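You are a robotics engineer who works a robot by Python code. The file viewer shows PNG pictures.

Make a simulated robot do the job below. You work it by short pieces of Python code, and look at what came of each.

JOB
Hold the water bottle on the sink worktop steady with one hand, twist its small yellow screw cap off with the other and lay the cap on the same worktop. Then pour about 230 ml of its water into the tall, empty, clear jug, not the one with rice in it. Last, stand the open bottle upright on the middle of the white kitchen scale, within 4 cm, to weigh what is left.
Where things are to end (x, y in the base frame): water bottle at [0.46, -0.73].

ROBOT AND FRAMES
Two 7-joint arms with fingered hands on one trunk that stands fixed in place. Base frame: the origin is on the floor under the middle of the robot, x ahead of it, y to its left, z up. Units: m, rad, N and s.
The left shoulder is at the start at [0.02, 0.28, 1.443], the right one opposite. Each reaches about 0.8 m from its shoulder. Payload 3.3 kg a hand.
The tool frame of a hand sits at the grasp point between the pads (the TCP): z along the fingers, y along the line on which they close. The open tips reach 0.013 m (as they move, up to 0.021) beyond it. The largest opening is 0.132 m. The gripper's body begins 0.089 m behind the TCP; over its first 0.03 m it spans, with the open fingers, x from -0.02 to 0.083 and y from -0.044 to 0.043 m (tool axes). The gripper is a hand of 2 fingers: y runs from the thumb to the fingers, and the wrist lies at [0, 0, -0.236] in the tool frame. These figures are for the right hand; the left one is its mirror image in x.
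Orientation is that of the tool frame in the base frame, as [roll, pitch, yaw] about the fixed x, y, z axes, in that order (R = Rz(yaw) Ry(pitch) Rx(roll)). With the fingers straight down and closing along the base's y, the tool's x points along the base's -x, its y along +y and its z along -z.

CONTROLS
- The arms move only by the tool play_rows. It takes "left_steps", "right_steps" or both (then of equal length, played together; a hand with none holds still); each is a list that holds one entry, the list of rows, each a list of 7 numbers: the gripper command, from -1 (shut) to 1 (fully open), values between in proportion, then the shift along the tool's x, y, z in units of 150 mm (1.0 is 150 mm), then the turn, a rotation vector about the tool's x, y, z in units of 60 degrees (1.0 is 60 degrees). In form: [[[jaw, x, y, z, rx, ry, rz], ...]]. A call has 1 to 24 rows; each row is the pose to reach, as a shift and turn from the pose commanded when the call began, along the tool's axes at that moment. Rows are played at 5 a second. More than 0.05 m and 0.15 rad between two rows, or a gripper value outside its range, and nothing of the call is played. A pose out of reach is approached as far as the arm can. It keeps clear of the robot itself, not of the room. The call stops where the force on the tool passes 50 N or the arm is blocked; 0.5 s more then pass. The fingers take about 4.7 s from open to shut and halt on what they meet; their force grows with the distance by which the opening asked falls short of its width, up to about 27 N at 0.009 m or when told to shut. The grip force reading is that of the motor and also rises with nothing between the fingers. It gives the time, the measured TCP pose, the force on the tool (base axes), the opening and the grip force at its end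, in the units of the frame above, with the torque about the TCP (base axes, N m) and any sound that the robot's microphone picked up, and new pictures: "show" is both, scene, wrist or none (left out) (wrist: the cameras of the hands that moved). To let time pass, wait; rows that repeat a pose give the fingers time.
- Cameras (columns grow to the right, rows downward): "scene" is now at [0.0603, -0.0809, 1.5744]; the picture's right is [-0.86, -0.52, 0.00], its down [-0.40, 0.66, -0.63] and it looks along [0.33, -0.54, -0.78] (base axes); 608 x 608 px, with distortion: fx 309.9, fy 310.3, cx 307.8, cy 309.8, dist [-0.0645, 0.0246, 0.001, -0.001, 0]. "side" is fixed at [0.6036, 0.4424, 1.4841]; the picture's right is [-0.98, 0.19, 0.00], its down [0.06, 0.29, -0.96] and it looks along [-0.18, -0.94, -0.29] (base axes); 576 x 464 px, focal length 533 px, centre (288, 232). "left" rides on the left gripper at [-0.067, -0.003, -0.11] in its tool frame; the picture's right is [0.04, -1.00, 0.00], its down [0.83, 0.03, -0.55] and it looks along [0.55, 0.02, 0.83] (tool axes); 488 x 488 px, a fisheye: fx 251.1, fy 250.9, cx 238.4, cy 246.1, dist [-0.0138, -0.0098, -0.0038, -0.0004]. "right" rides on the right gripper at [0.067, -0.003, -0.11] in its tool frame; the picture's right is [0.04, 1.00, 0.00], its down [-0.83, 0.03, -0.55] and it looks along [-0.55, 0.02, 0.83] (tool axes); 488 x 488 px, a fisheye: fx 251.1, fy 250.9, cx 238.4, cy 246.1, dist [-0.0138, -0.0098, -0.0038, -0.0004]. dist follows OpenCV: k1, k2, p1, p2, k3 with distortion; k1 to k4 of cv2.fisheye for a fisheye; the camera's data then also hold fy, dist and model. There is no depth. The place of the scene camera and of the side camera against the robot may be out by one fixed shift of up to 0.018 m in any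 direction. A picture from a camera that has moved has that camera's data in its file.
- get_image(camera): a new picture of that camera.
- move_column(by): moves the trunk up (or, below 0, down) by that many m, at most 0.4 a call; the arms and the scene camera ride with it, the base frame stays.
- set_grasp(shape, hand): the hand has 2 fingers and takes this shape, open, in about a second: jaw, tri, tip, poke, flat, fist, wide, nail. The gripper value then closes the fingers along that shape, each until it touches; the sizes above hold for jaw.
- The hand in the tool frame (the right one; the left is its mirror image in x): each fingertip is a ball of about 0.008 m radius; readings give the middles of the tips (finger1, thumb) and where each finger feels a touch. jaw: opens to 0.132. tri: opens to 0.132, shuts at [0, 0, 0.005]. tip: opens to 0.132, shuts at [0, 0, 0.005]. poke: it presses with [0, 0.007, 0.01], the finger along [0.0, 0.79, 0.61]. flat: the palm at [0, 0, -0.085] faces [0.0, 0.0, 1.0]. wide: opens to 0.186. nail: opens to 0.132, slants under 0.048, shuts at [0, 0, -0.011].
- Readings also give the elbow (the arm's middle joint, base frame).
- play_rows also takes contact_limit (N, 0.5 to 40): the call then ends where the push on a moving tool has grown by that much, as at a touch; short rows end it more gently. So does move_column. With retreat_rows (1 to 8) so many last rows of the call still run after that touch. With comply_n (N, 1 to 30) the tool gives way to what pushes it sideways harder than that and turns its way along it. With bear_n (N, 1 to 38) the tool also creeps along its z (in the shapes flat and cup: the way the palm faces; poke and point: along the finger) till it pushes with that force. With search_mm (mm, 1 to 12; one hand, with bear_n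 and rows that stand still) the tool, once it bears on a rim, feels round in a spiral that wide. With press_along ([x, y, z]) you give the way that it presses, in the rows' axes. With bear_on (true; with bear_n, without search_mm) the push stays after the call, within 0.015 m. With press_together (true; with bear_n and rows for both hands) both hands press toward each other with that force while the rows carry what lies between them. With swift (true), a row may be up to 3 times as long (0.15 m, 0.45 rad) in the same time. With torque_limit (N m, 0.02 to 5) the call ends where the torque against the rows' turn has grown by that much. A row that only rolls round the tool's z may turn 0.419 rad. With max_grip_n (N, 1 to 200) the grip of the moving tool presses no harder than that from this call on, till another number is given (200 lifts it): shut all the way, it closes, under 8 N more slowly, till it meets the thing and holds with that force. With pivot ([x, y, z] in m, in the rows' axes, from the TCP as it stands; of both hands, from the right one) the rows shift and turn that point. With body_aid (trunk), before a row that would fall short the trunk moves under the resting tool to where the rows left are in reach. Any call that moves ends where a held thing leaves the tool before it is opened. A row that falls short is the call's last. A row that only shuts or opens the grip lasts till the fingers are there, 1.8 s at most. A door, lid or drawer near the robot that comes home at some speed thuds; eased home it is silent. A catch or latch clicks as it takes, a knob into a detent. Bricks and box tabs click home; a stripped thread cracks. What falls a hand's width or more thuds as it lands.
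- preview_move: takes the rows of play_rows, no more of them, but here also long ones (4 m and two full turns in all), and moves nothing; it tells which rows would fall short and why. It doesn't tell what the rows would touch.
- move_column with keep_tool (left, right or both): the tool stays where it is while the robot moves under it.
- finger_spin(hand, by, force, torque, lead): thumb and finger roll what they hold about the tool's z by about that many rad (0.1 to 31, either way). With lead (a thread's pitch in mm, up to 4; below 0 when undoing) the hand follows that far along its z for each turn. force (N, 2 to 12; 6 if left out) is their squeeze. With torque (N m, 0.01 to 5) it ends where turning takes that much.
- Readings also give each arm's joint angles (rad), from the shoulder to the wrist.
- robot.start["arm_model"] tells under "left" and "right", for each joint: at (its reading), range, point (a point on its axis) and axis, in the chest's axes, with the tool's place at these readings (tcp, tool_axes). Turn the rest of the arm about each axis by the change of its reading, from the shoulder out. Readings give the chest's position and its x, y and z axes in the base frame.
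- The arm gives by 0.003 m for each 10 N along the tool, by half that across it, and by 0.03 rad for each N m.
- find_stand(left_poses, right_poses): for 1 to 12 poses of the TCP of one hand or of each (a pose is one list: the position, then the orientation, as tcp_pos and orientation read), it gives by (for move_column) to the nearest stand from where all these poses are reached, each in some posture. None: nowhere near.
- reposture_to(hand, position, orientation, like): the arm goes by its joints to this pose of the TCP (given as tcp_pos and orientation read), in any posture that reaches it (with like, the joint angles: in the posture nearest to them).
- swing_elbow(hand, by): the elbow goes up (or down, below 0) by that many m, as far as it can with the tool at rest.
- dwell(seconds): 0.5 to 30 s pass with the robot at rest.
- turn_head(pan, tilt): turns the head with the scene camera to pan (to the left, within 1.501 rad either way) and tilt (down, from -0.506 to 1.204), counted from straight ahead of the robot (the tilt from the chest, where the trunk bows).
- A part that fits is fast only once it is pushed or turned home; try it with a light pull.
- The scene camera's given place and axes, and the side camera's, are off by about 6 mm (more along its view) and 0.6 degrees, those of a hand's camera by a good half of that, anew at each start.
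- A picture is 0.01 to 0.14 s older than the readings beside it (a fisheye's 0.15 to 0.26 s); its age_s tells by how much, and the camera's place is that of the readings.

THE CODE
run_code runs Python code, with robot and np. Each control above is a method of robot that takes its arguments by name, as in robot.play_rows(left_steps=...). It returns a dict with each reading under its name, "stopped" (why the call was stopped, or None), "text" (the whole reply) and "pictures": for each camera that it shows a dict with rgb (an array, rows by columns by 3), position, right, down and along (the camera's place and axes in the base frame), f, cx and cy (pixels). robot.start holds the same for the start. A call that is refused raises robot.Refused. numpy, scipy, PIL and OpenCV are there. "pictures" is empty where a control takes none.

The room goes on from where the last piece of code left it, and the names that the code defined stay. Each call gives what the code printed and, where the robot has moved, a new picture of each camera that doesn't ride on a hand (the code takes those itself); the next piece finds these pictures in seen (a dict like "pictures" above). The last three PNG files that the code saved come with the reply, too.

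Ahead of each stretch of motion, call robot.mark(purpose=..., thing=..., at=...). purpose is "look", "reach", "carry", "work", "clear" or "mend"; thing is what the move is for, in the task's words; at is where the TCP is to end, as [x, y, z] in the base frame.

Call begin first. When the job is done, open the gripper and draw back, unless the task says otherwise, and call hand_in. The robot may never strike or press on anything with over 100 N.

Request:
begin()

```text
The code runs in /workdir/runs/start0.
time: 0.0
left_tcp_pos: [0.2834, -0.0178, 1.4474]
left_orientation: [3.139, -0.002, 3.142]
left_force: [0.1, 0.0, -0.2]
left_moment: [-0.02, 0.04, 0.03]
left_gripper_width: 0.1319
left_grip_force: 0.1
left_shape: jaw
left_fingertips: [[-0.0003, 0.0734, 0.0052], [-0.0001, -0.0749, 0.0048]]
left_joint angles: [2.81, -0.284, -2.058, 1.293, -0.923, 1.365, -1.386]
left_elbow: [0.1228, 0.1762, 1.6979]
right_tcp_pos: [0.2149, -0.2745, 1.4304]
right_orientation: [3.139, 0.0, -3.14]
right_force: [-0.2, 0.6, -0.3]
right_moment: [-0.03, -0.02, 0.0]
right_gripper_width: 0.1318
right_grip_force: 0.1
right_shape: jaw
right_fingertips: [[-0.0004, 0.074, 0.0047], [0.0, -0.0741, 0.0054]]
right_joint angles: [-0.003, 2.534, 0.911, 2.211, -1.213, 1.182, 1.386]
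right_elbow: [0.04, -0.429, 1.6932]
trunk travel left (down, up): [-0.724, 0.037]
chest position: [0.0013, -0.0015, 1.4419]
chest axes: [[1.0, 0.0004, -0.0021], [-0.0004, 1.0, 0.0017], [0.0021, -0.0016, 1.0]]
head pan, tilt: [-1.028, 0.887]
at 0 s; pictures: scene, side
```

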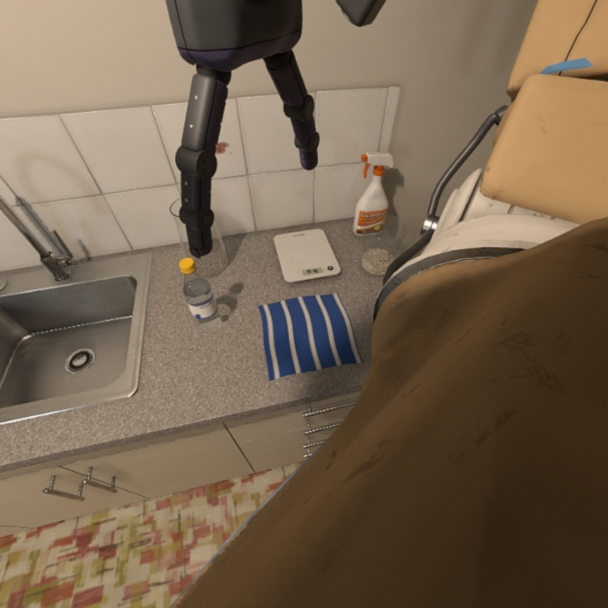

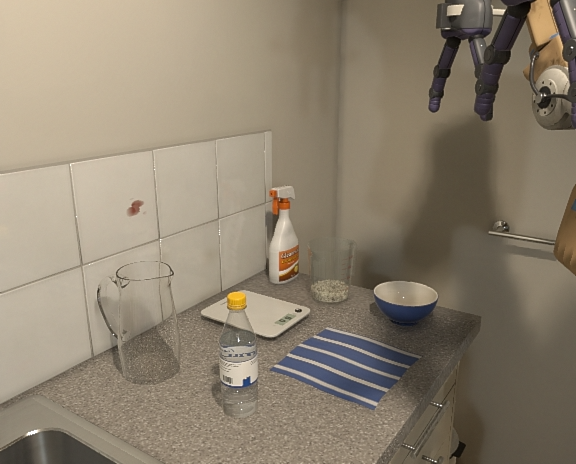

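```python
import numpy as np, cv2, json
from PIL import Image
s=robot.start
print(s.keys())
for k,v in s.items():
    if k not in('pictures','text'): print(k,v)
for c,p in s['pictures'].items():
    print(c,{k:v for k,v in p.items() if k!='rgb'})
def save(p,name,box=None,scale=2):
    im=Image.fromarray(np.asarray(p['rgb']).astype(np.uint8))
    if box: im=im.crop(box)
    im=im.resize((int(im.width*scale),int(im.height*scale)),Image.LANCZOS); im.save(name)
save(s['pictures']['side'],'a.png',(60,160,500,464),3)
save(s['pictures']['scene'],'b.png',(130,130,450,420),4)
```

```text
dict_keys(['stopped', 'text', 'time', 'left_tcp_pos', 'left_orientation', 'left_force', 'left_moment', 'left_gripper_width', 'left_grip_force', 'left_shape', 'left_fingertips', 'left_joint angles', 'left_elbow', 'right_tcp_pos', 'right_orientation', 'right_force', 'right_moment', 'right_gripper_width', 'right_grip_force', 'right_shape', 'right_fingertips', 'right_joint angles', 'right_elbow', 'trunk travel left (down, up)', 'chest position', 'chest axes', 'head pan, tilt', 'pictures', 'arm_model'])
stopped None
time 0.0
left_tcp_pos [0.2834, -0.0178, 1.4474]
left_orientation [3.139, -0.002, 3.142]
left_force [0.1, 0.0, -0.2]
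left_moment [-0.02, 0.04, 0.03]
left_gripper_width 0.1319
left_grip_force 0.1
left_shape jaw
left_fingertips [[-0.0003, 0.0734, 0.0052], [-0.0001, -0.0749, 0.0048]]
left_joint angles [2.81, -0.284, -2.058, 1.293, -0.923, 1.365, -1.386]
left_elbow [0.1228, 0.1762, 1.6979]
right_tcp_pos [0.2149, -0.2745, 1.4304]
right_orientation [3.139, 0.0, -3.14]
right_force [-0.2, 0.6, -0.3]
right_moment [-0.03, -0.02, 0.0]
right_gripper_width 0.1318
right_grip_force 0.1
right_shape jaw
right_fingertips [[-0.0004, 0.074, 0.0047], [0.0, -0.0741, 0.0054]]
right_joint angles [-0.003, 2.534, 0.911, 2.211, -1.213, 1.182, 1.386]
right_elbow [0.04, -0.429, 1.6932]
trunk travel left (down, up) [-0.724, 0.037]
chest position [0.0013, -0.0015, 1.4419]
chest axes [[1.0, 0.0004, -0.0021], [-0.0004, 1.0, 0.0017], [0.0021, -0.0016, 1.0]]
head pan, tilt [-1.028, 0.887]
arm_model {'left': {'at': [2.81085, -0.28501, -2.05757, 1.29259, -0.92345, 1.36432, -1.38527], 'range': [[-1.15192, 2.96706], [-0.40143, 2.56563], [-2.56563, 2.56563], [0.03491, 2.51327], [-1.46608, 1.46608], [-2.00713, 2.00713], [-3.00197, 3.00197]], 'point': [[0.0173, 0.2165, 0.0006], [0.0173, 0.2826, 0.0005], [0.0443, 0.2582, 0.0799], [0.1178, 0.1771, 0.2542], [0.2093, -0.0007, 0.258], [0.2774, -0.0135, 0.2437], [0.2776, -0.0136, 0.1887]], 'axis': [[0.0, -1.0, 0.0017], [-0.9464, 0.0005, 0.323], [-0.31, 0.2797, -0.9087], [0.879, 0.4486, -0.1617], [-0.1985, 0.0359, -0.9794], [0.1842, 0.9829, -0.0013], [-0.0031, 0.0019, 1.0]], 'slides': [False, False, False, False, False, False, False], 'tcp': [0.2781, -0.014, 0.0074], 'tool_axes': [[-1.0, -0.0003, -0.0031], [-0.0003, 1.0, -0.0019], [0.0031, -0.0019, -1.0]]}, 'right': {'at': [-0.00436, 2.53352, 0.91089, 2.21151, -1.21283, 1.18176, 1.38649], 'range': [[-1.15192, 2.96706], [-0.40143, 2.56563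], [-2.56563, 2.56563], [0.03491, 2.51327], [-1.46608, 1.46608], [-2.00713, 2.00713], [-3.00197, 3.00197]], 'point': [[0.0173, -0.2118, 0.0013], [0.0173, -0.2778, 0.0014], [0.0174, -0.3276, 0.0732], [0.0352, -0.4254, 0.2534], [0.1429, -0.2568, 0.2536], [0.2074, -0.2689, 0.227], [0.2077, -0.2689, 0.172]], 'axis': [[0.0, -1.0, 0.0017], [-1.0, 0.0, 0.0024], [0.002, -0.5699, 0.8217], [-0.7892, 0.5037, 0.3513], [0.3687, -0.0687, 0.927], [0.1835, 0.983, -0.0001], [0.0045, -0.0009, -1.0]], 'slides': [False, False, False, False, False, False, False], 'tcp': [0.2085, -0.2691, -0.0093], 'tool_axes': [[-1.0, 0.0003, -0.0045], [0.0003, 1.0, -0.0009], [0.0045, -0.0009, -1.0]]}}
scene {'position': array([ 0.0603, -0.0809,  1.5744]), 'right': array([-8.56e-01, -5.17e-01,  8.00e-04]), 'down': array([-0.4016,  0.6639, -0.6308]), 'along': array([ 0.3257, -0.5403, -0.7759]), 'f': 309.9, 'cx': 307.8, 'cy': 309.8, 'fy': 310.3, 'dist': array([-0.0645,  0.0246,  0.001 , -0.001 ,  0.    ]), 'model': 'radial', 'age_s': 0.028}
right {'position': array([ 0.1471, -0.2753,  1.5393]), 'right': array([-0.0404,  0.9992,  0.0038]), 'down': array([0.8327, 0.0315, 0.5529]), 'along': array([ 0.5523,  0.0255, -0.8332]), 'f': 251.1, 'cx': 238.4, 'cy': 246.1, 'fy': 250.9, 'dist': array([-0.0138, -0.0098, -0.0038, -0.0004]), 'model': 'fisheye', 'age_s': 0.248}
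left {'position': array([ 0.3515, -0.0232,  1.557 ]), 'right': array([-0.0412, -0.9992, -0.0019]), 'down': array([-0.8325,  0.0332,  0.5531]), 'along': array([-0.5525,  0.0243, -0.8331]), 'f': 251.1, 'cx': 238.4, 'cy': 246.1, 'fy': 250.9, 'dist': array([-0.0138, -0.0098, -0.0038, -0.0004]), 'model': 'fisheye', 'age_s': 0.185}
side {'position': array([0.6036, 0.4424, 1.4841]), 'right': array([-0.9814,  0.1918,  0.    ]), 'down': array([ 0.0565,  0.2892, -0.9556]), 'along': array([-0.1832, -0.9379, -0.2947]), 'f': 533.2, 'cx': 288.0, 'cy': 232.0, 'age_s': 0.036}
at 0 s; pictures: a.png, b.png
```

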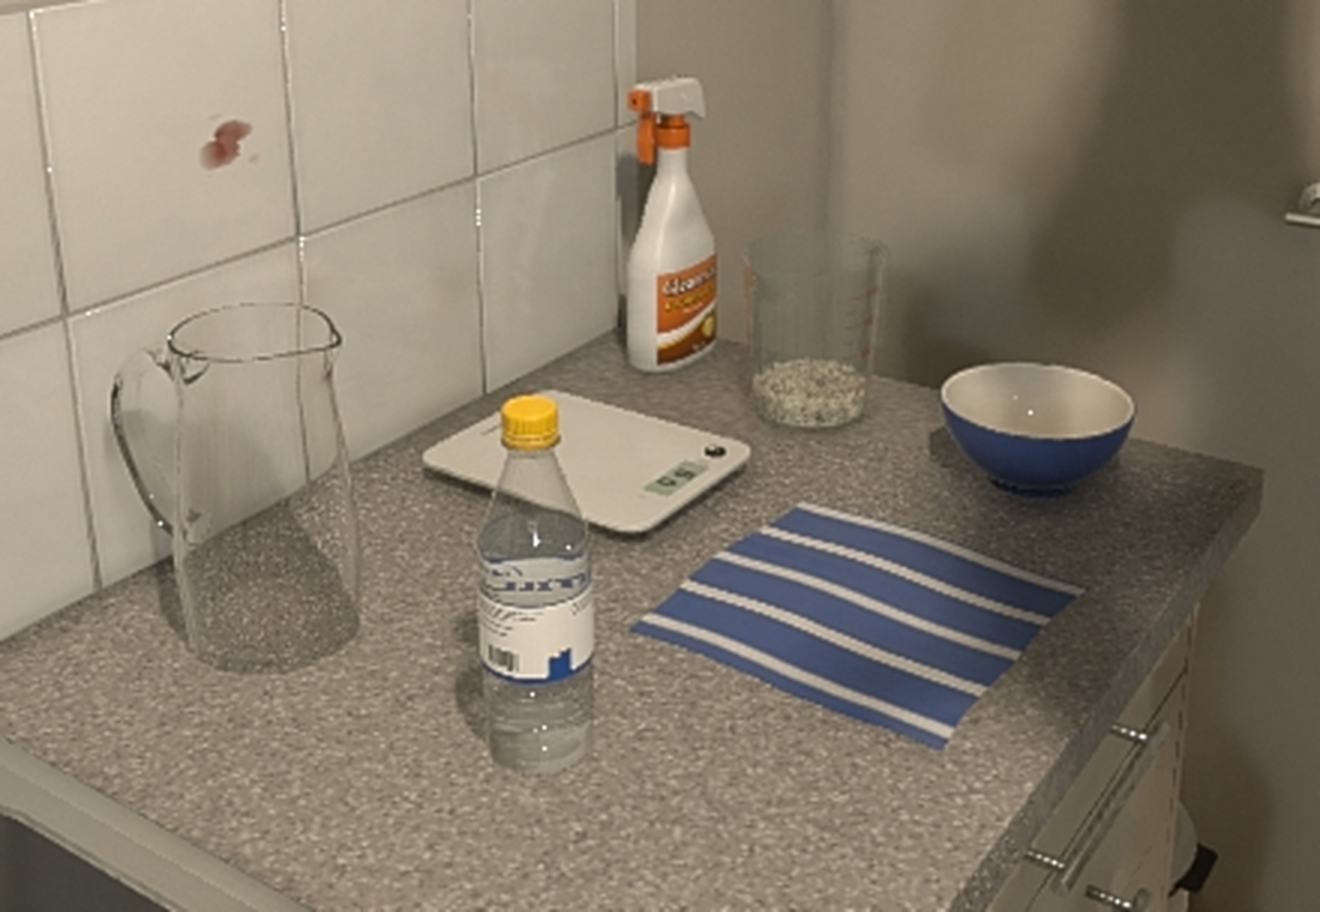

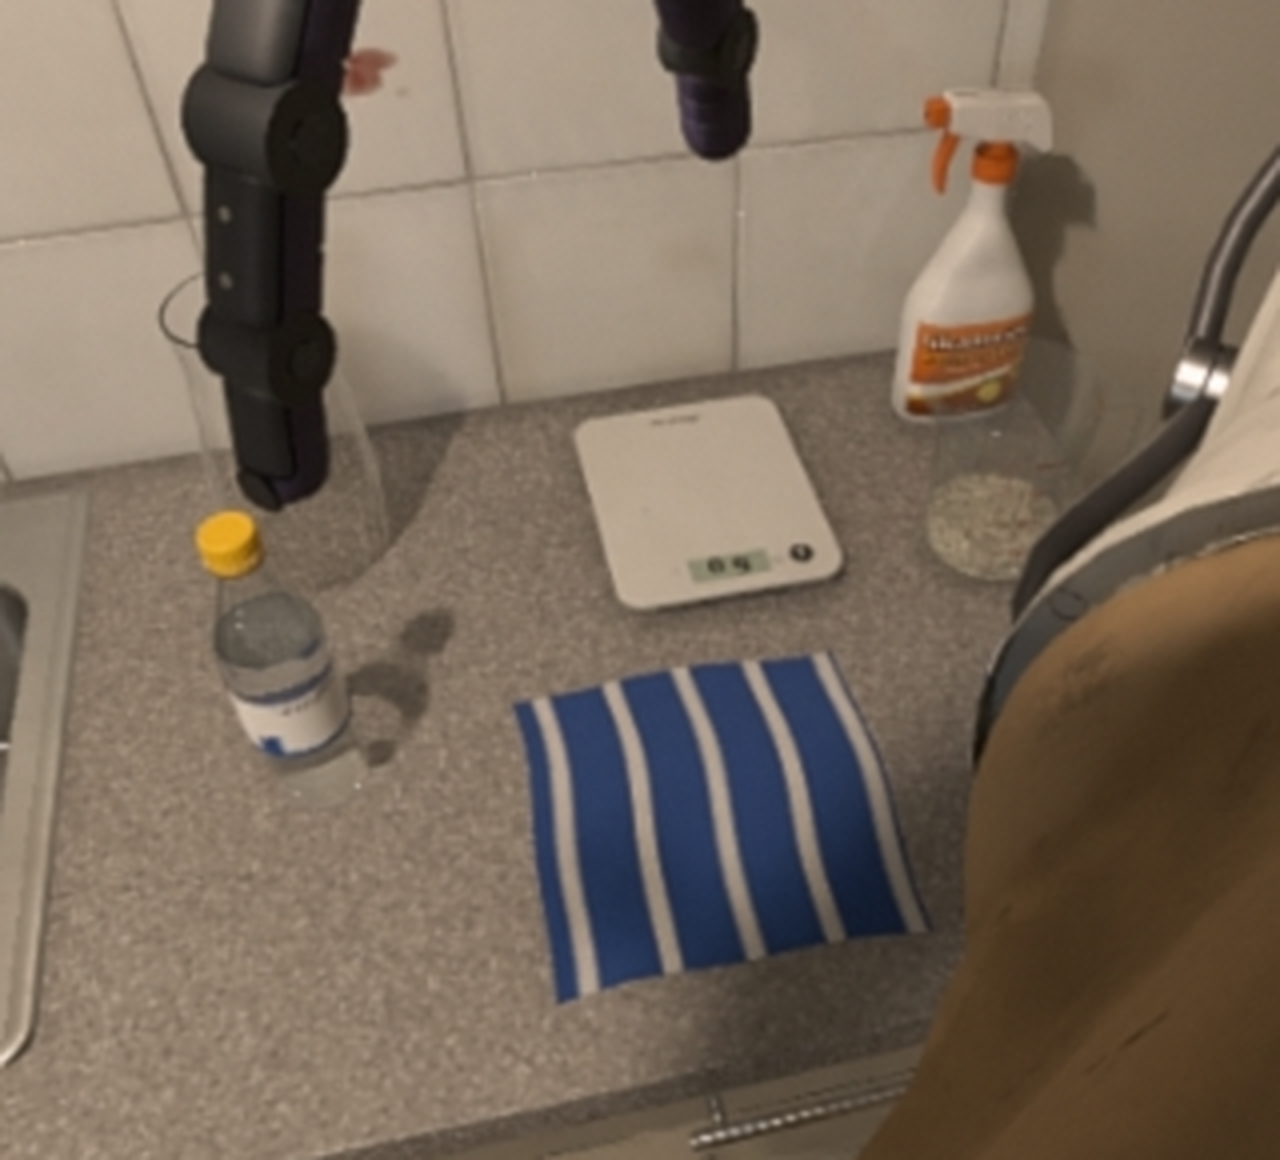

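```python
from scipy.spatial.transform import Rotation as Rot
def ray(p,u,v):
    f=p['f'];fy=p.get('fy',f)
    K=np.array([[f,0,p['cx']],[0,fy,p['cy']],[0,0,1.]])
    pt=np.array([[[u,v]]],float)
    m=p.get('model')
    if m=='fisheye': q=cv2.fisheye.undistortPoints(pt,K,np.array(p['dist'],float))[0,0]
    elif m=='radial': q=cv2.undistortPointsIter(pt,K,np.array(p['dist'],float),None,None,(3,50,1e-9))[0,0]
    else: q=np.array([(u-p['cx'])/f,(v-p['cy'])/fy])
    d=q[0]*np.array(p['right'])+q[1]*np.array(p['down'])+np.array(p['along'])
    return np.array(p['position'],float),d/np.linalg.norm(d)
def proj(p,X):
    X=np.atleast_2d(np.array(X,float))-np.array(p['position'])
    M=np.array([p['right'],p['down'],p['along']]);Y=X@M.T
    f=p['f'];fy=p.get('fy',f)
    K=np.array([[f,0,p['cx']],[0,fy,p['cy']],[0,0,1.]])
    m=p.get('model')
    if m=='fisheye':
        r=np.hypot(Y[:,0],Y[:,1]);th=np.arctan2(r,Y[:,2]);k=p['dist']
        td=th*(1+k[0]*th**2+k[1]*th**4+k[2]*th**6+k[3]*th**8)
        o=np.c_[f*td*Y[:,0]/r+p['cx'],fy*td*Y[:,1]/r+p['cy']]
    elif m=='radial': o=cv2.projectPoints(Y.reshape(-1,1,3),np.zeros(3),np.zeros(3),K,np.array(p['dist'],float))[0][:,0]
    else: o=np.c_[f*Y[:,0]/Y[:,2]+p['cx'],fy*Y[:,1]/Y[:,2]+p['cy']]
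    return o
def tri(obs):
    A=np.zeros((3,3));b=np.zeros(3);rs=[]
    for p,u,v in obs:
        o,d=ray(p,u,v);M=np.eye(3)-np.outer(d,d);A+=M;b+=M@o;rs.append((o,M))
    X=np.linalg.solve(A,b)
    return X,[round(float(np.linalg.norm(M@(X-o))),4) for o,M in rs]
def onz(p,u,v,z):
    o,d=ray(p,u,v);return o+d*(z-o[2])/d[2]
np.set_printoptions(precision=4,suppress=True,linewidth=150)
P0=s['pictures'];sd=P0['side'];sc=P0['scene']
# crop coords -> pixel (pixel centres)
A=lambda x,y:(sd,60+x/3-.5,160+y/3-.5)
B=lambda x,y:(sc,130+x/4-.5,130+y/4-.5)
pts={'captop':(A(529,405),B(227,531)),
'towel1':(A(633,629),B(514,704)),
'towel2':(A(945,748),B(560,1002)),
'towel3':(A(1084,592),B(931,931)),
'towel4':(A(803,503),B(830,652)),
'button':(A(714,452),B(801,552)),
'disp':(A(677,478),B(729,565)),
'stain':(A(226,143),B(365,70)),
'tile1':(A(300,237),B(470,180)),
'tile2':(A(476,175),B(738,152)),
'tile2b':(A(485,393),B(735,371)),
'nozzle':(A(634,100),B(930,112)),
'rice':(A(810,385),B(990,520)),
}
for k,v in pts.items(): print(k,*tri(v))
save(P0['right'],'a.png',None,2);save(P0['left'],'b.png',None,2)
```

```text
captop [ 0.5341 -0.3664  1.1296] [0.0021, 0.0021]
towel1 [ 0.461  -0.4795  0.9141] [0.003, 0.003]
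towel2 [ 0.3033 -0.3131  0.9155] [0.0014, 0.0014]
towel3 [ 0.1413 -0.4742  0.906 ] [0.0004, 0.0004]
towel4 [ 0.2998 -0.6434  0.9067] [0.002, 0.002]
button [ 0.358  -0.7042  0.9276] [0.0026, 0.0026]
disp [ 0.3963 -0.6622  0.929 ] [0.0028, 0.0028]
stain [ 0.7147 -0.7041  1.2042] [0.0053, 0.0053]
tile1 [ 0.6708 -0.7445  1.1182] [0.005, 0.005]
tile2 [ 0.5274 -0.8932  1.116 ] [0.0025, 0.0025]
tile2b [ 0.5276 -0.8946  0.9128] [0.0031, 0.0031]
nozzle [ 0.385 -0.921  1.17 ] [0.0032, 0.0032]
rice [ 0.249  -0.809   0.9321] [0.0015, 0.0015]
at 0 s; pictures: a.png, b.png
```

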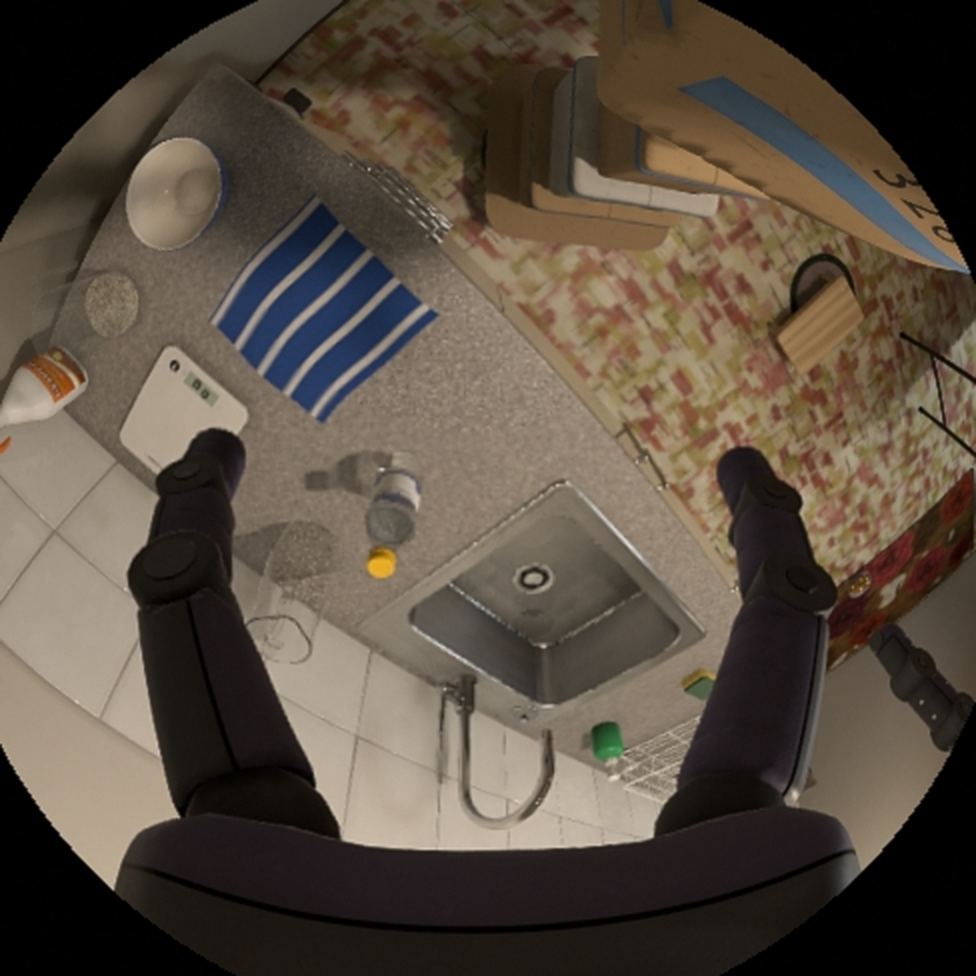

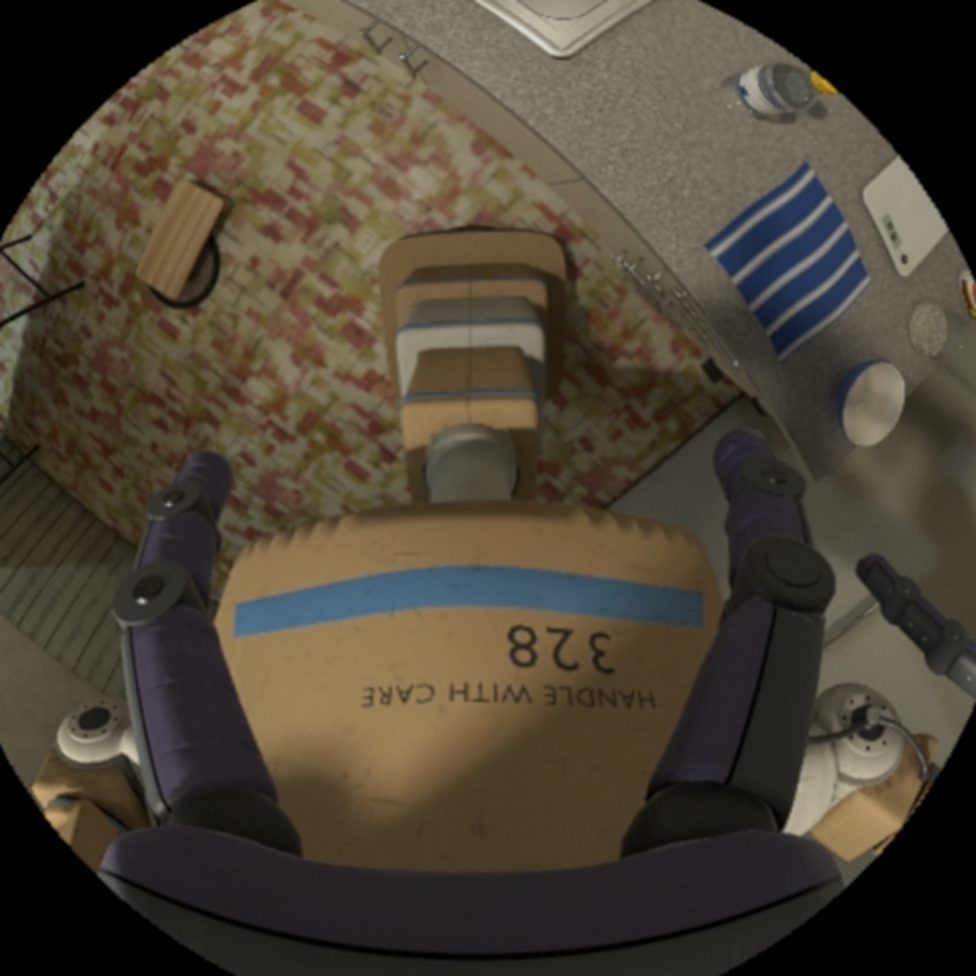

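```python
def avgimg(cam,n=6):
    ps=[robot.get_image(camera=cam) for _ in range(n)]
    ps=[p['pictures'][cam] for p in ps]
    p=dict(ps[-1]);p['rgb']=np.mean([np.asarray(q['rgb'],float) for q in ps],0);return p
r=robot.get_image(camera='side');print(r['text'])
save(P0['right'],'a.png',(40,150,240,350),6)
save(P0['side'],'b.png',(85,245,275,425),7)
save(P0['scene'],'c.png',(150,180,260,340),7)
```

```text
taken
at 0 s; pictures: a.png, b.png, c.png
```

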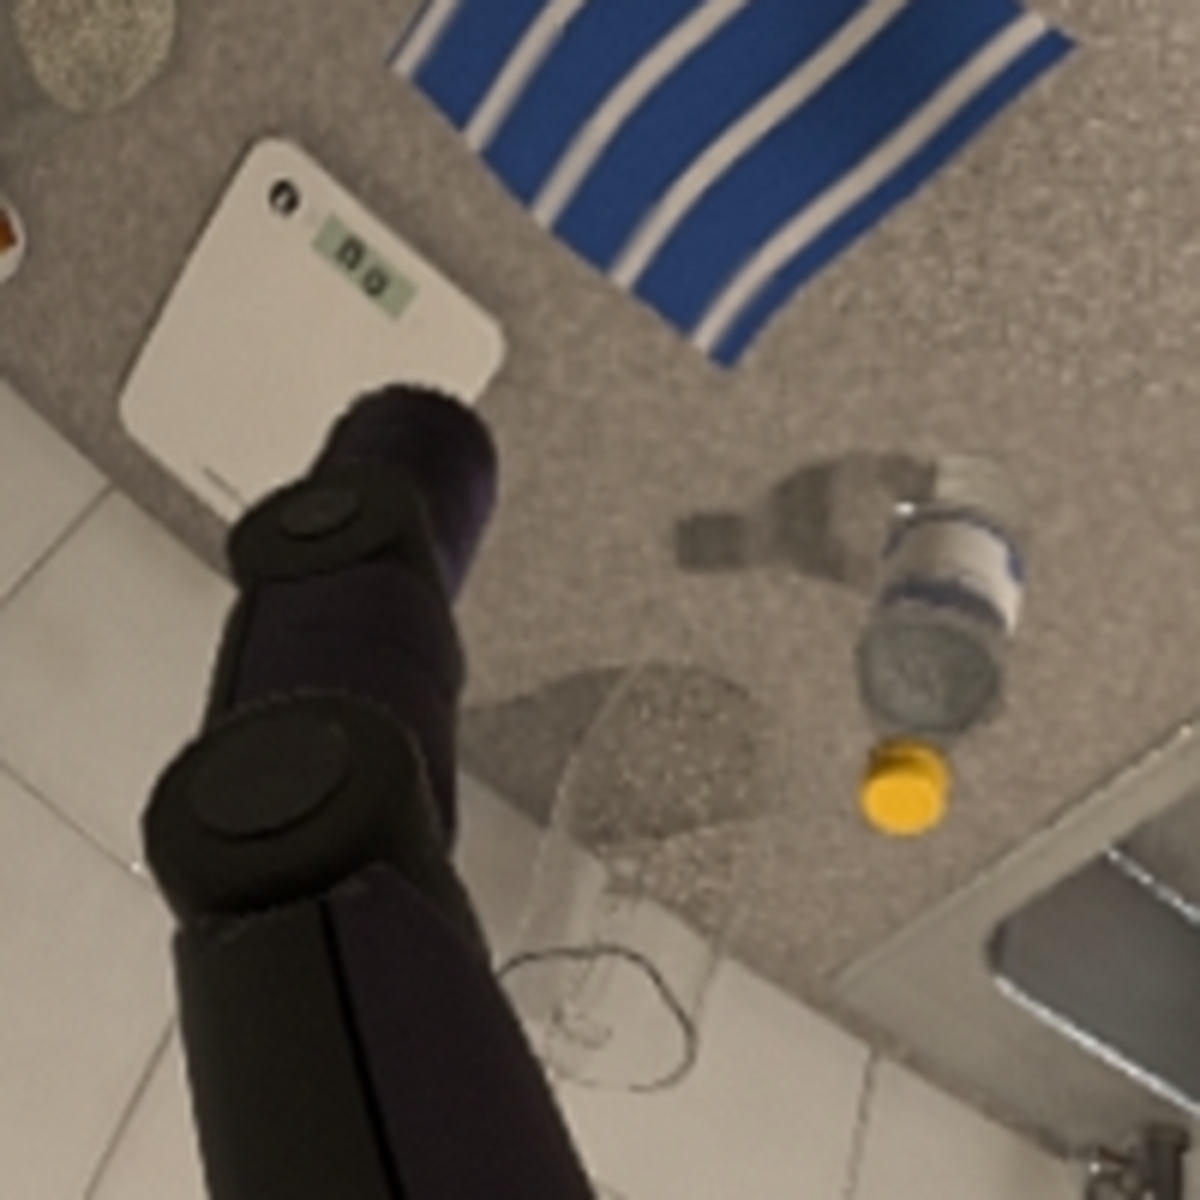

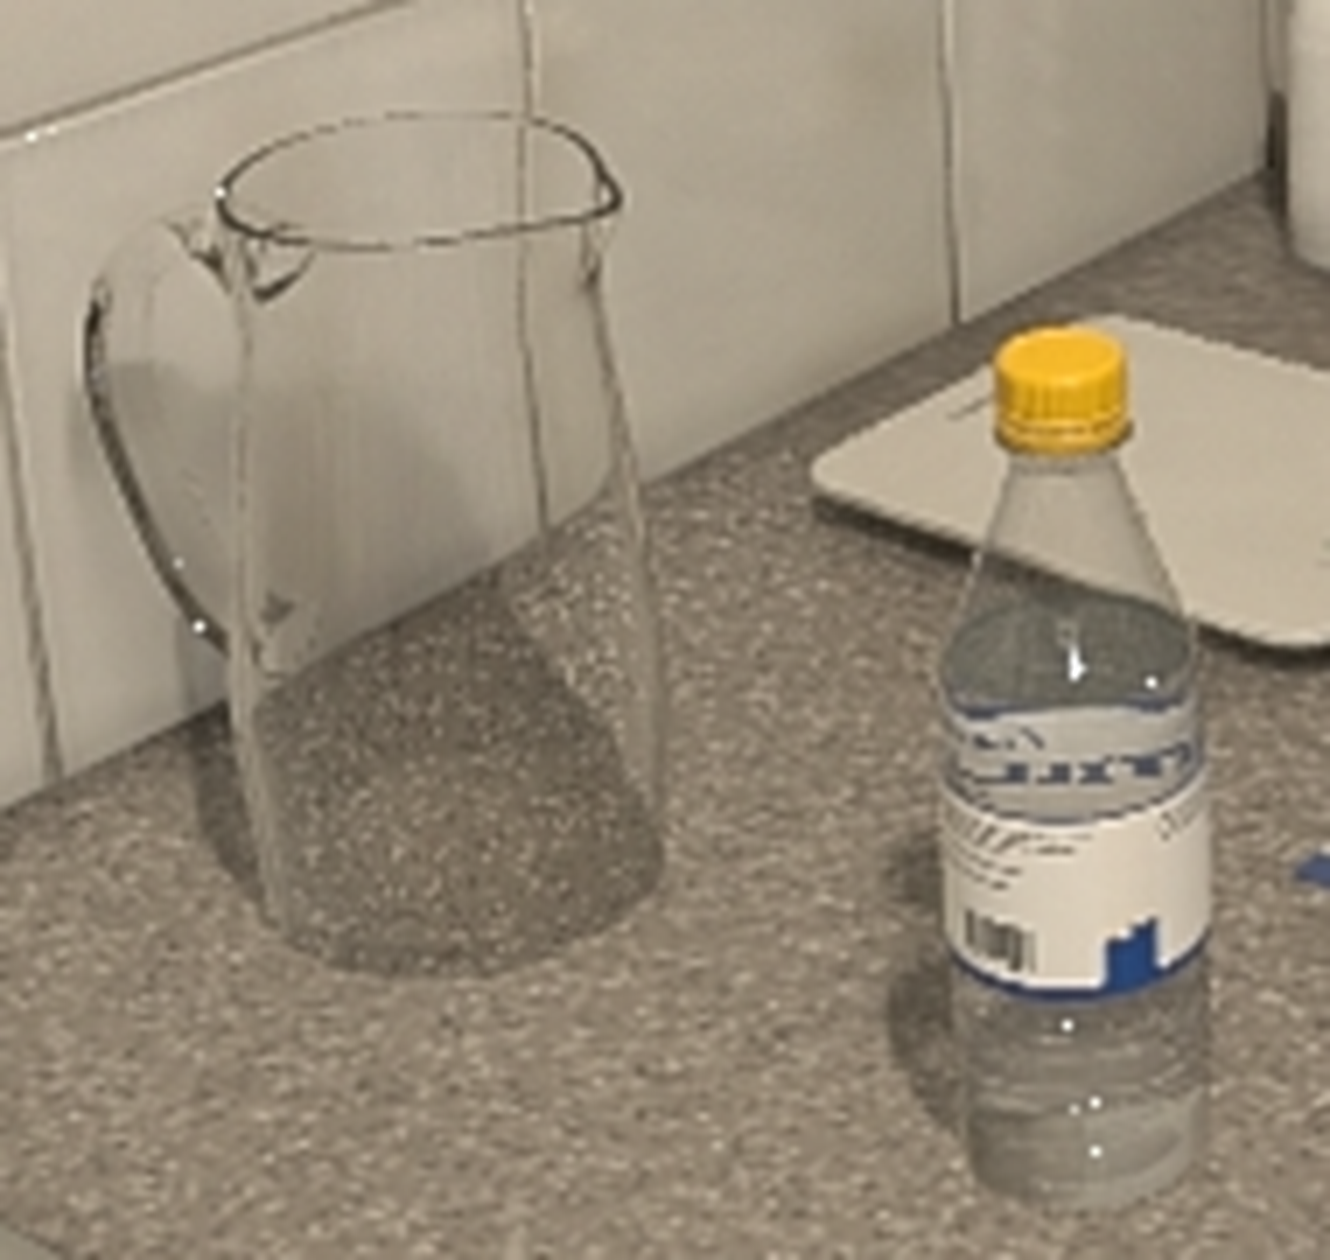

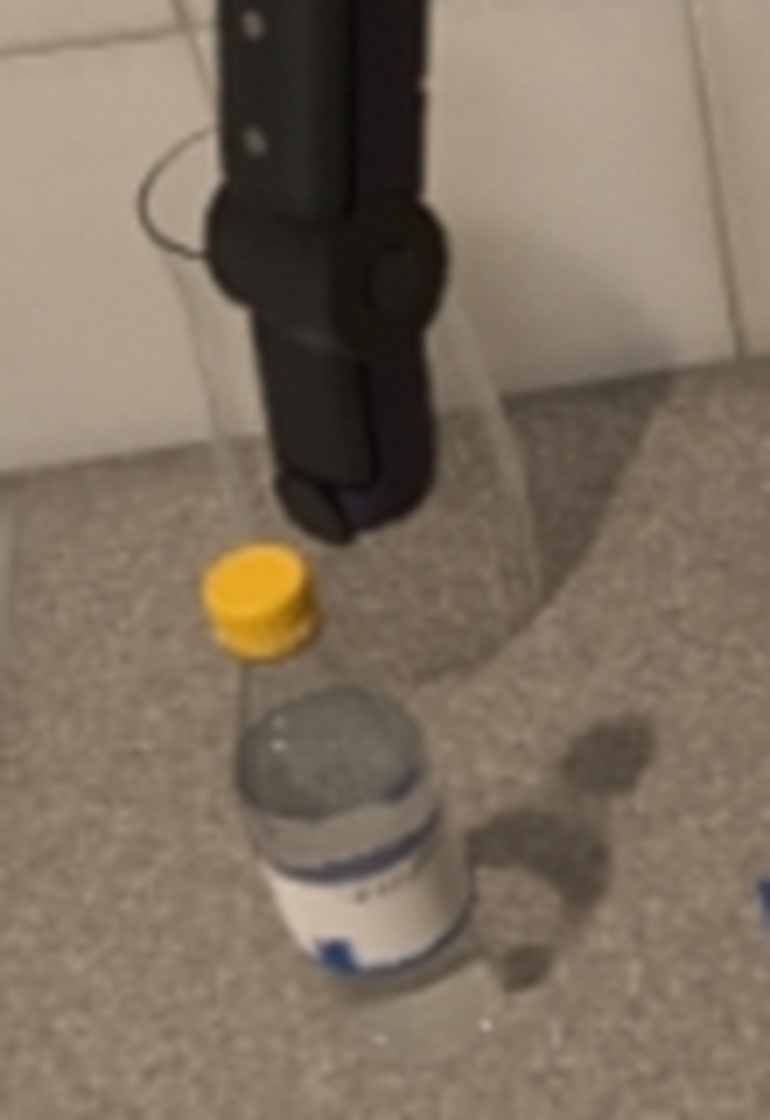

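```python
from scipy.optimize import least_squares
rc=P0['right'];lc=P0['left']
a=lambda x,y:('side',60+x/3-.5,160+y/3-.5)
b=lambda x,y:('scene',130+x/4-.5,130+y/4-.5)
r6=lambda x,y:('right',40+x/6-.5,150+y/6-.5)
r2=lambda x,y:('right',x/2-.5,y/2-.5)
l2=lambda x,y:('left',x/2-.5,y/2-.5)
a7=lambda x,y:('side',85+x/7-.5,245+y/7-.5)
b7=lambda x,y:('scene',150+x/7-.5,180+y/7-.5)
OBS={'captop':[a7(1061,351),b7(257,582),r6(902,802)],
'towel1':[a(633,629),b(514,704),r6(729,372),l2(807,161)],
'towel2':[a(945,748),b(560,1002),r6(1079,43),l2(705,245)],
'towel3':[a(1084,592),b(931,931),r2(318,197),l2(782,358)],
'towel4':[a(803,503),b(830,652),r6(388,64),l2(869,280)],
'button':[a(714,452),b(801,552),r6(284,198),l2(904,258)],
'disp':[a(677,478),b(729,565),r6(363,267),l2(892,230)],
'stain':[a(226,143),b(365,70)],
'tile1':[a(300,237),b(470,180)],
'tile2':[a(476,175),b(738,152),r2(54,531)],
'tile2b':[a(485,393),b(735,371),r6(113,487)],
'rice':[a(810,385),b(990,520),r2(110,305)],
}
def adj(p,d):
    q=dict(p);R=Rot.from_rotvec(d[3:]).as_matrix()
    q['position']=np.array(p['position'])+d[:3]
    for k in('right','down','along'): q[k]=R@np.array(p[k])
    return q
cams=['side','scene','right','left']
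sig={'side':(.010,.008),'scene':(.010,.008),'right':(.0025,.005),'left':(.0025,.005)}
names=list(OBS)
X0=np.array([tri([(P0[c],u,v) for c,u,v in OBS[n]])[0] for n in names])
def res(x):
    D=x[:24].reshape(4,6);X=x[24:].reshape(-1,3);C={c:adj(P0[c],D[i]) for i,c in enumerate(cams)}
    o=[]
    for i,c in enumerate(cams): o+=list(D[i,:3]/sig[c][0])+list(D[i,3:]/sig[c][1])
    for n,Xn in zip(names,X):
        for c,u,v in OBS[n]: o+=list((proj(C[c],Xn)[0]-[u,v])/0.7)
    g=lambda n:X[names.index(n)]
    zt=np.array([g('towel%d'%i)[2] for i in(1,2,3,4)]+[g('tile2b')[2]+.002])
    o+=list((zt-zt.mean())/.002)
    o+=list((g('tile2')-g('tile2b'))[:2]/.001)+[(g('tile1')-g('tile2'))[2]/.001,(g('button')-g('disp'))[2]/.001]
    return np.array(o)
sol=least_squares(res,np.r_[np.zeros(24),X0.ravel()])
D=sol.x[:24].reshape(4,6);print(D,sol.cost)
for n,X,x0 in zip(names,sol.x[24:].reshape(-1,3),X0):print(n,X,x0)
C={c:adj(P0[c],D[i]) for i,c in enumerate(cams)}
```

```text
[[-0.0009 -0.0003 -0.0004 -0.0014  0.0013 -0.0012]
 [ 0.0015 -0.0048 -0.0084 -0.0007  0.0041 -0.0016]
 [ 0.002  -0.0016 -0.0003  0.0002 -0.0029 -0.001 ]
 [-0.002   0.002   0.0009  0.0014  0.0063 -0.0017]] 13.268916066725858
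captop [ 0.5294 -0.3698  1.1262] [ 0.5319 -0.3676  1.1265]
towel1 [ 0.4564 -0.4833  0.9116] [ 0.4602 -0.4833  0.9115]
towel2 [ 0.2988 -0.3171  0.9128] [ 0.3018 -0.3166  0.9125]
towel3 [ 0.1399 -0.4716  0.9101] [ 0.1419 -0.4748  0.9051]
towel4 [ 0.2955 -0.6402  0.9096] [ 0.2986 -0.6448  0.9041]
button [ 0.353  -0.7036  0.9275] [ 0.3564 -0.7065  0.9251]
disp [ 0.3915 -0.6638  0.9276] [ 0.3953 -0.6659  0.926 ]
stain [ 0.7107 -0.7068  1.2003] [ 0.7147 -0.7041  1.2042]
tile1 [ 0.6666 -0.7474  1.1143] [ 0.6708 -0.7445  1.1182]
tile2 [ 0.5232 -0.8943  1.1141] [ 0.5263 -0.896   1.1138]
tile2b [ 0.5232 -0.8944  0.911 ] [ 0.5263 -0.8951  0.9113]
rice [ 0.2449 -0.8062  0.9333] [ 0.2463 -0.8096  0.9306]
at 0 s; pictures: none, as the robot has not moved
```

```python
def OZ(o,z): return onz(C[o[0]],o[1],o[2],z)
rim_s=[(220,200),(240,172),(300,140),(380,119),(450,113),(530,118),(580,142),(610,180),(620,200),(590,216),(520,231),(440,242),(360,246),(290,241),(240,225)]
rim_r=[(500,978),(530,957),(580,951),(625,952),(655,980),(683,1015),(694,1045),(683,1075),(650,1088),(600,1087),(560,1077)]
rim_b=[(212,130),(170,155),(143,200),(155,235),(200,257)]
import matplotlib;matplotlib.use('Agg');import matplotlib.pyplot as plt
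fig,ax=plt.subplots(1,3,figsize=(15,5))
for i,z in enumerate((1.11,1.12,1.13)):
    for pts_,f,c in((rim_s,a7,'r'),(rim_r,r6,'g'),(rim_b,b7,'b')):
        Q=np.array([OZ(f(*p),z) for p in pts_]);ax[i].plot(Q[:,0],Q[:,1],c+'.-')
    ax[i].set_aspect('equal');ax[i].grid();ax[i].set_title(str(z))
plt.savefig('a.png')
# scale corners
for o in [b(572,422),b(768,392),b(848,573),b(625,613),a(415,458),a(550,387),a(757,448),a(640,536)]: print(o[0],OZ(o,0.9275))
# jug base
for o in [a7(262,900),a7(330,960),a7(450,975),a7(580,945),a7(650,895),a7(665,850),b7(420,683),b7(500,650),b7(540,600)]: print('jb',OZ(o,0.911))
# bottle profile
bx=np.array([0.5294,-0.3698])
def onaxisplane(o,c):
    oo,d=ray(C[o[0]],o[1],o[2]);n=np.r_[c-oo[:2],0];n/=np.linalg.norm(n)
    X=oo+d*((np.r_[c,0]-oo)@n)/(d@n);t=np.cross(n,[0,0,1]);return np.array([(X-np.r_[c,0])@t,X[2]])
for L,Rr in [((995,355),(1127,355)),((995,425),(1131,425)),((1010,460),(1118,460)),((980,550),(1155,550)),((942,660),(1197,650)),((940,760),(1207,750)),((950,945),(1212,930)),((957,1080),(1208,1080)),((968,1150),(1203,1150))]:
    print(onaxisplane(a7(*L),bx),onaxisplane(a7(*Rr),bx))
# counter edges, wall, tap, etc.
for o in [a(1262,465),a(945,910),b(330,1157),b(930,1020),a(0,640),a(615,330)]: print('edge',OZ(o,0.911))
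print('tap',tri([(C['scene'],60,268),(C['right'],233,349)]))
print('bowl',tri([(C['side'],60+1038/3,160+400/3),(C['right'],87,97),(C['left'],436,202)]))
print('ricejugtop',onaxisplane(a(810,245),np.array([.245,-.806])))
```

```text
Traceback (most recent call last):
  File "code5", line 6, in <module>
    import matplotlib;matplotlib.use('Agg');import matplotlib.pyplot as plt
    ^^^^^^^^^^^^^^^^^
ModuleNotFoundError: No module named 'matplotlib'
at 0 s; pictures: none, as the robot has not moved
```

```python
im=np.full((500,1500,3),255,np.uint8)
for i,z in enumerate((1.11,1.12,1.13)):
    for pts_,f,c in((rim_s,a7,(255,0,0)),(rim_r,r6,(0,160,0)),(rim_b,b7,(0,0,255))):
        Q=np.array([OZ(f(*p),z) for p in pts_])
        if i==1: print(Q[:,:2])
        q=np.c_[250+500*i+(Q[:,0]-.68)*2500,250-(Q[:,1]+.52)*2500].astype(np.int32)
        cv2.polylines(im,[q],False,c,1)
Image.fromarray(im).save('a.png')
for o in [b(572,422),b(768,392),b(848,573),b(625,613),a(415,458),a(550,387),a(757,448),a(640,536)]: print(o[0],OZ(o,0.9275))
for o in [a7(262,900),a7(330,960),a7(450,975),a7(580,945),a7(650,895),a7(665,850),b7(420,683),b7(500,650),b7(540,600)]: print('jb',OZ(o,0.911))
bx=np.array([0.5294,-0.3698])
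def onaxisplane(o,c):
    oo,d=ray(C[o[0]],o[1],o[2]);n=np.r_[c-oo[:2],0];n/=np.linalg.norm(n)
    X=oo+d*((np.r_[c,0]-oo)@n)/(d@n);t=np.cross(n,[0,0,1]);return np.array([(X-np.r_[c,0])@t,X[2]])
for L,Rr in [((995,355),(1127,355)),((995,425),(1131,425)),((1010,460),(1118,460)),((980,550),(1155,550)),((942,660),(1197,650)),((940,760),(1207,750)),((950,945),(1212,930)),((957,1080),(1208,1080)),((968,1150),(1203,1150))]:
    print(onaxisplane(a7(*L),bx),onaxisplane(a7(*Rr),bx))
for o in [a(1262,465),a(945,910),b(330,1157),b(930,1020),a(0,640),a(615,330)]: print('edge',OZ(o,0.911))
print('tap',tri([(C['scene'],60,268),(C['right'],233,349)]))
print('bowl',tri([(C['side'],60+1038/3,160+400/3),(C['right'],87,97),(C['left'],436,202)]))
print('ricejugtop',onaxisplane(a(810,245),np.array([.245,-.806])))
```

```text
[[ 0.7376 -0.5271]
 [ 0.7346 -0.5476]
 [ 0.7209 -0.57  ]
 [ 0.7003 -0.5832]
 [ 0.6812 -0.5844]
 [ 0.6589 -0.576 ]
 [ 0.6447 -0.5536]
 [ 0.6362 -0.5224]
 [ 0.6335 -0.5069]
 [ 0.6411 -0.4967]
 [ 0.6588 -0.4894]
 [ 0.6787 -0.4856]
 [ 0.6988 -0.4867]
 [ 0.7168 -0.4937]
 [ 0.7306 -0.5076]]
[[ 0.6616 -0.5755]
 [ 0.6439 -0.5547]
 [ 0.636  -0.5275]
 [ 0.6337 -0.5051]
 [ 0.6511 -0.4946]
 [ 0.6744 -0.486 ]
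 [ 0.6963 -0.4852]
 [ 0.7212 -0.4959]
 [ 0.7351 -0.5161]
 [ 0.7392 -0.5439]
 [ 0.7348 -0.5645]]
[[ 0.7371 -0.5484]
 [ 0.7381 -0.5278]
 [ 0.7239 -0.5013]
 [ 0.7028 -0.4876]
 [ 0.6781 -0.4861]]
scene [ 0.5904 -0.743   0.9275]
scene [ 0.4719 -0.8634  0.9275]
scene [ 0.3136 -0.7024  0.9275]
scene [ 0.4312 -0.5831  0.9275]
side [ 0.5894 -0.7382  0.9275]
side [ 0.4677 -0.8605  0.9275]
side [ 0.318  -0.7042  0.9275]
side [ 0.435  -0.5774  0.9275]
jb [ 0.7448 -0.5244  0.911 ]
jb [ 0.7236 -0.4897  0.911 ]
jb [ 0.6911 -0.4759  0.911 ]
jb [ 0.6568 -0.4841  0.911 ]
jb [ 0.6379 -0.5062  0.911 ]
jb [ 0.6337 -0.5295  0.911 ]
jb [ 0.6492 -0.4976  0.911 ]
jb [ 0.6331 -0.5307  0.911 ]
jb [ 0.639  -0.5639  0.911 ]
[-0.0161  1.1267] [0.0149 1.1253]
[-0.0167  1.1087] [0.0154 1.1072]
[-0.0134  1.0995] [0.0121 1.0982]
[-0.0213  1.0763] [0.0204 1.0741]
[-0.0314  1.0475] [0.0301 1.0468]
[-0.0328  1.0205] [0.032  1.0195]
[-0.0323  0.9691] [0.0325 0.9691]
[-0.0319  0.9304] [0.0308 0.926 ]
[-0.0299  0.9099] [0.0292 0.9056]
edge [-0.0857 -0.6287  0.911 ]
edge [ 0.3436 -0.1916  0.911 ]
edge [ 0.3536 -0.18    0.911 ]
edge [ 0.1136 -0.4183  0.911 ]
edge [ 0.8653 -0.5488  0.911 ]
edge [ 0.3841 -1.0299  0.911 ]
tap (array([ 0.9884, -0.2627,  0.9873]), [0.0108, 0.0108])
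bowl (array([ 0.1073, -0.635 ,  0.9809]), [0.0014, 0.002, 0.0032])
ricejugtop [-0.0039  1.0626]
at 0 s; pictures: a.png
```

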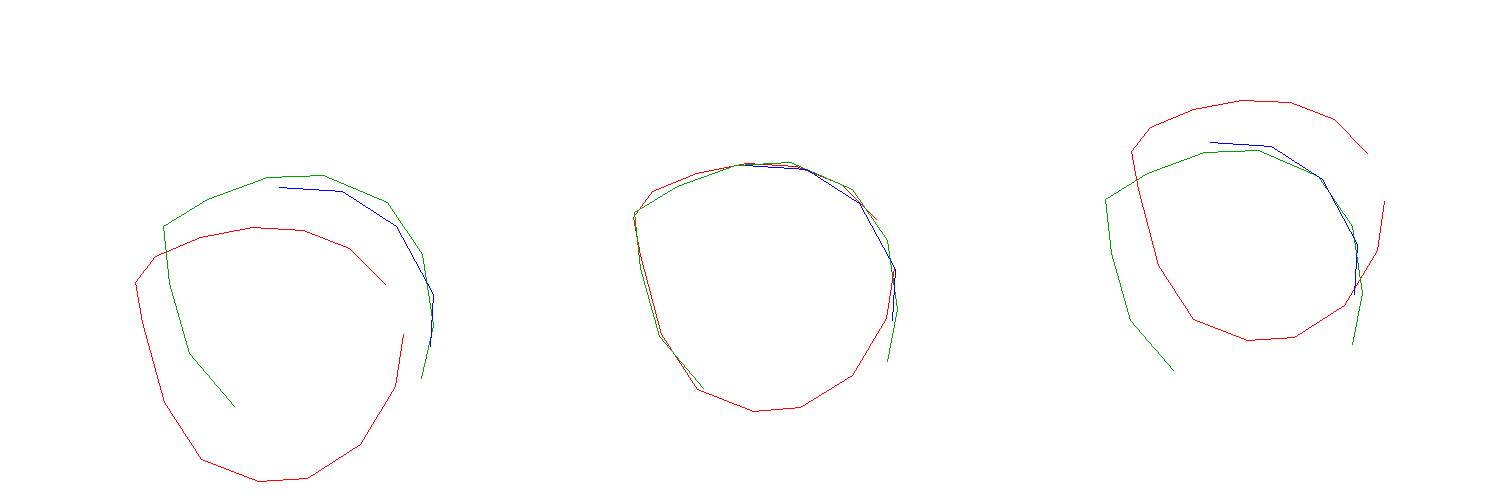

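```python
AM=s['arm_model']
def fk(hand,q,chest=np.array([0.0013,-0.0015,1.4419]),full=False):
    m=AM[hand];R=np.eye(3);t=np.zeros(3);P=[]
    for i in range(7):
        p=np.array(m['point'][i]);ax=np.array(m['axis'][i]);ax=ax/np.linalg.norm(ax)
        P.append(R@p+t)
        Ri=Rot.from_rotvec(ax*(q[i]-m['at'][i])).as_matrix()
        t=t+R@(p-Ri@p);R=R@Ri
    CA=np.array(s['chest axes']).T
    pos=CA@(R@np.array(m['tcp'])+t)+chest;Rt=CA@R@np.array(m['tool_axes']).T
    if full: return pos,Rt,np.array([CA@p+chest for p in P])
    return pos,Rt
print(fk('left',s['left_joint angles']),fk('right',s['right_joint angles']))
def eul(R): return list(Rot.from_matrix(R).as_euler('xyz'))
def Rof(e): return Rot.from_euler('xyz',e).as_matrix()
def topdown(yaw): return Rot.from_euler('z',yaw).as_matrix()@np.diag([-1.,1,-1])
def sideR(yaw,pitch=0):
    d=np.array([np.cos(yaw)*np.cos(pitch),np.sin(yaw)*np.cos(pitch),-np.sin(pitch)]);y=np.array([np.sin(yaw),-np.cos(yaw),0]);return np.c_[np.cross(y,d),y,d]
# max shoulder-wrist distance
best=0
for q3 in np.linspace(.035,1,30):
    for q4 in np.linspace(-1.46,1.46,40):
        q=list(s['left_joint angles']);q[3]=q3;q[4]=q4
        P=fk('left',q,full=True)[2];dd=np.linalg.norm(P[5]-P[1])
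        if dd>best:best=dd;bq=(q3,q4)
print(best,bq)
for o in [r2(565,480),r2(358,625),r2(705,633),b(15,1065),b(88,485)]: print('sink',OZ(o,0.913))
for xy in [(0.529,-.37),(0.46,-.2),(0.45,-.15),(0.42,-.12),(0.40,-.10),(0.38,-.08)]:
    print(xy,[robot.find_stand(left_poses=[[*xy,1.118]+eul(topdown(y))])['text'] for y in (0,-1.5)])
```

```text
(array([ 0.2794, -0.0152,  1.4486]), array([[-1.    , -0.0002, -0.0006],
       [-0.0002,  1.    , -0.0007],
       [ 0.0006, -0.0006, -1.    ]])) (array([ 0.2099, -0.2704,  1.4321]), array([[-1.    , -0.0003,  0.0038],
       [-0.0003,  1.    ,  0.0006],
       [-0.0038,  0.0007, -1.    ]]))
0.562730396688646 (np.float64(0.2013793103448276), np.float64(-0.03743589743589748))
sink [ 0.5383 -0.1291  0.913 ]
sink [ 0.8792 -0.4757  0.913 ]
sink [0.9037 0.2349 0.913 ]
sink [ 0.5394 -0.1249  0.913 ]
sink [ 0.8953 -0.4889  0.913 ]
(0.529, -0.37) ['by: None', 'by: None']
(0.46, -0.2) ['by: None', 'by: None']
(0.45, -0.15) ['by: None', 'by: None']
(0.42, -0.12) ['by: None', 'by: None']
(0.4, -0.1) ['by: None', 'by: None']
(0.38, -0.08) ['by: None', 'by: None']
at 0 s; pictures: scene, side
```

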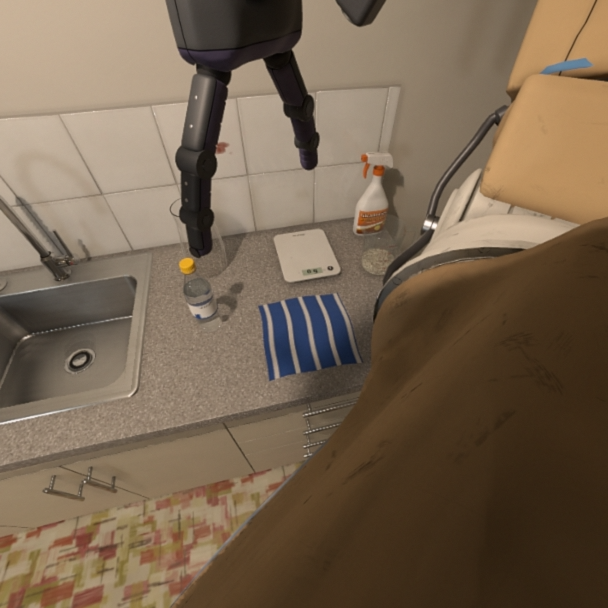

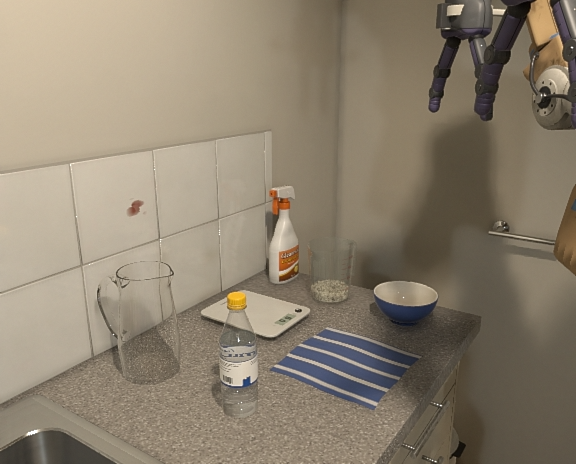

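```python
import time
t=time.time()
for xy in [(0.36,-0.06),(0.34,-.04),(0.32,-.02),(0.28,-0.02)]:
    print('L top',xy,[robot.find_stand(left_poses=[[*xy,1.118]+eul(topdown(y))])['text'] for y in (0,-0.8,-1.5,-2.4)])
for xy in [(0.529,-0.37),(0.48,-0.28),(0.45,-0.22)]:
    print('R top',xy,[robot.find_stand(right_poses=[[*xy,1.118]+eul(topdown(y))])['text'] for y in (0,0.8,1.5)])
    print('R side',xy,[robot.find_stand(right_poses=[[*xy,0.995]+eul(sideR(y))])['text'] for y in (-0.5,0,0.5,0.9)])
    print('L side',xy,[robot.find_stand(left_poses=[[*xy,0.995]+eul(sideR(-0.88,p))])['text'] for p in (0,0.3,0.6)])
print(time.time()-t)
```

```text
L top (0.36, -0.06) ['by: None', 'by: None', 'by: None', 'by: None']
L top (0.34, -0.04) ['by: None', 'by: None', 'by: None', 'by: None']
L top (0.32, -0.02) ['by: 0.0', 'by: -0.1', 'by: -0.2', 'by: 0.0']
L top (0.28, -0.02) ['by: 0.0', 'by: -0.1', 'by: -0.2', 'by: 0.0']
R top (0.529, -0.37) ['by: -0.1', 'by: -0.1', 'by: -0.1']
solution.py:74: UserWarning: Gimbal lock detected. Setting third angle to zero since it is not possible to uniquely determine all angles.
R side (0.529, -0.37) ['by: -0.2', 'by: -0.1', 'by: -0.2', 'by: -0.4']
L side (0.529, -0.37) ['by: None', 'by: None', 'by: None']
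R top (0.48, -0.28) ['by: -0.1', 'by: -0.1', 'by: -0.1']
R side (0.48, -0.28) ['by: -0.1', 'by: -0.1', 'by: -0.1', 'by: -0.2']
L side (0.48, -0.28) ['by: -0.4', 'by: None', 'by: None']
R top (0.45, -0.22) ['by: 0.0', 'by: 0.0', 'by: 0.0']
R side (0.45, -0.22) ['by: -0.2', 'by: -0.1', 'by: -0.1', 'by: -0.2']
L side (0.45, -0.22) ['by: -0.3', 'by: -0.3', 'by: -0.3']
2.6113271713256836
at 0 s; pictures: scene, side
```

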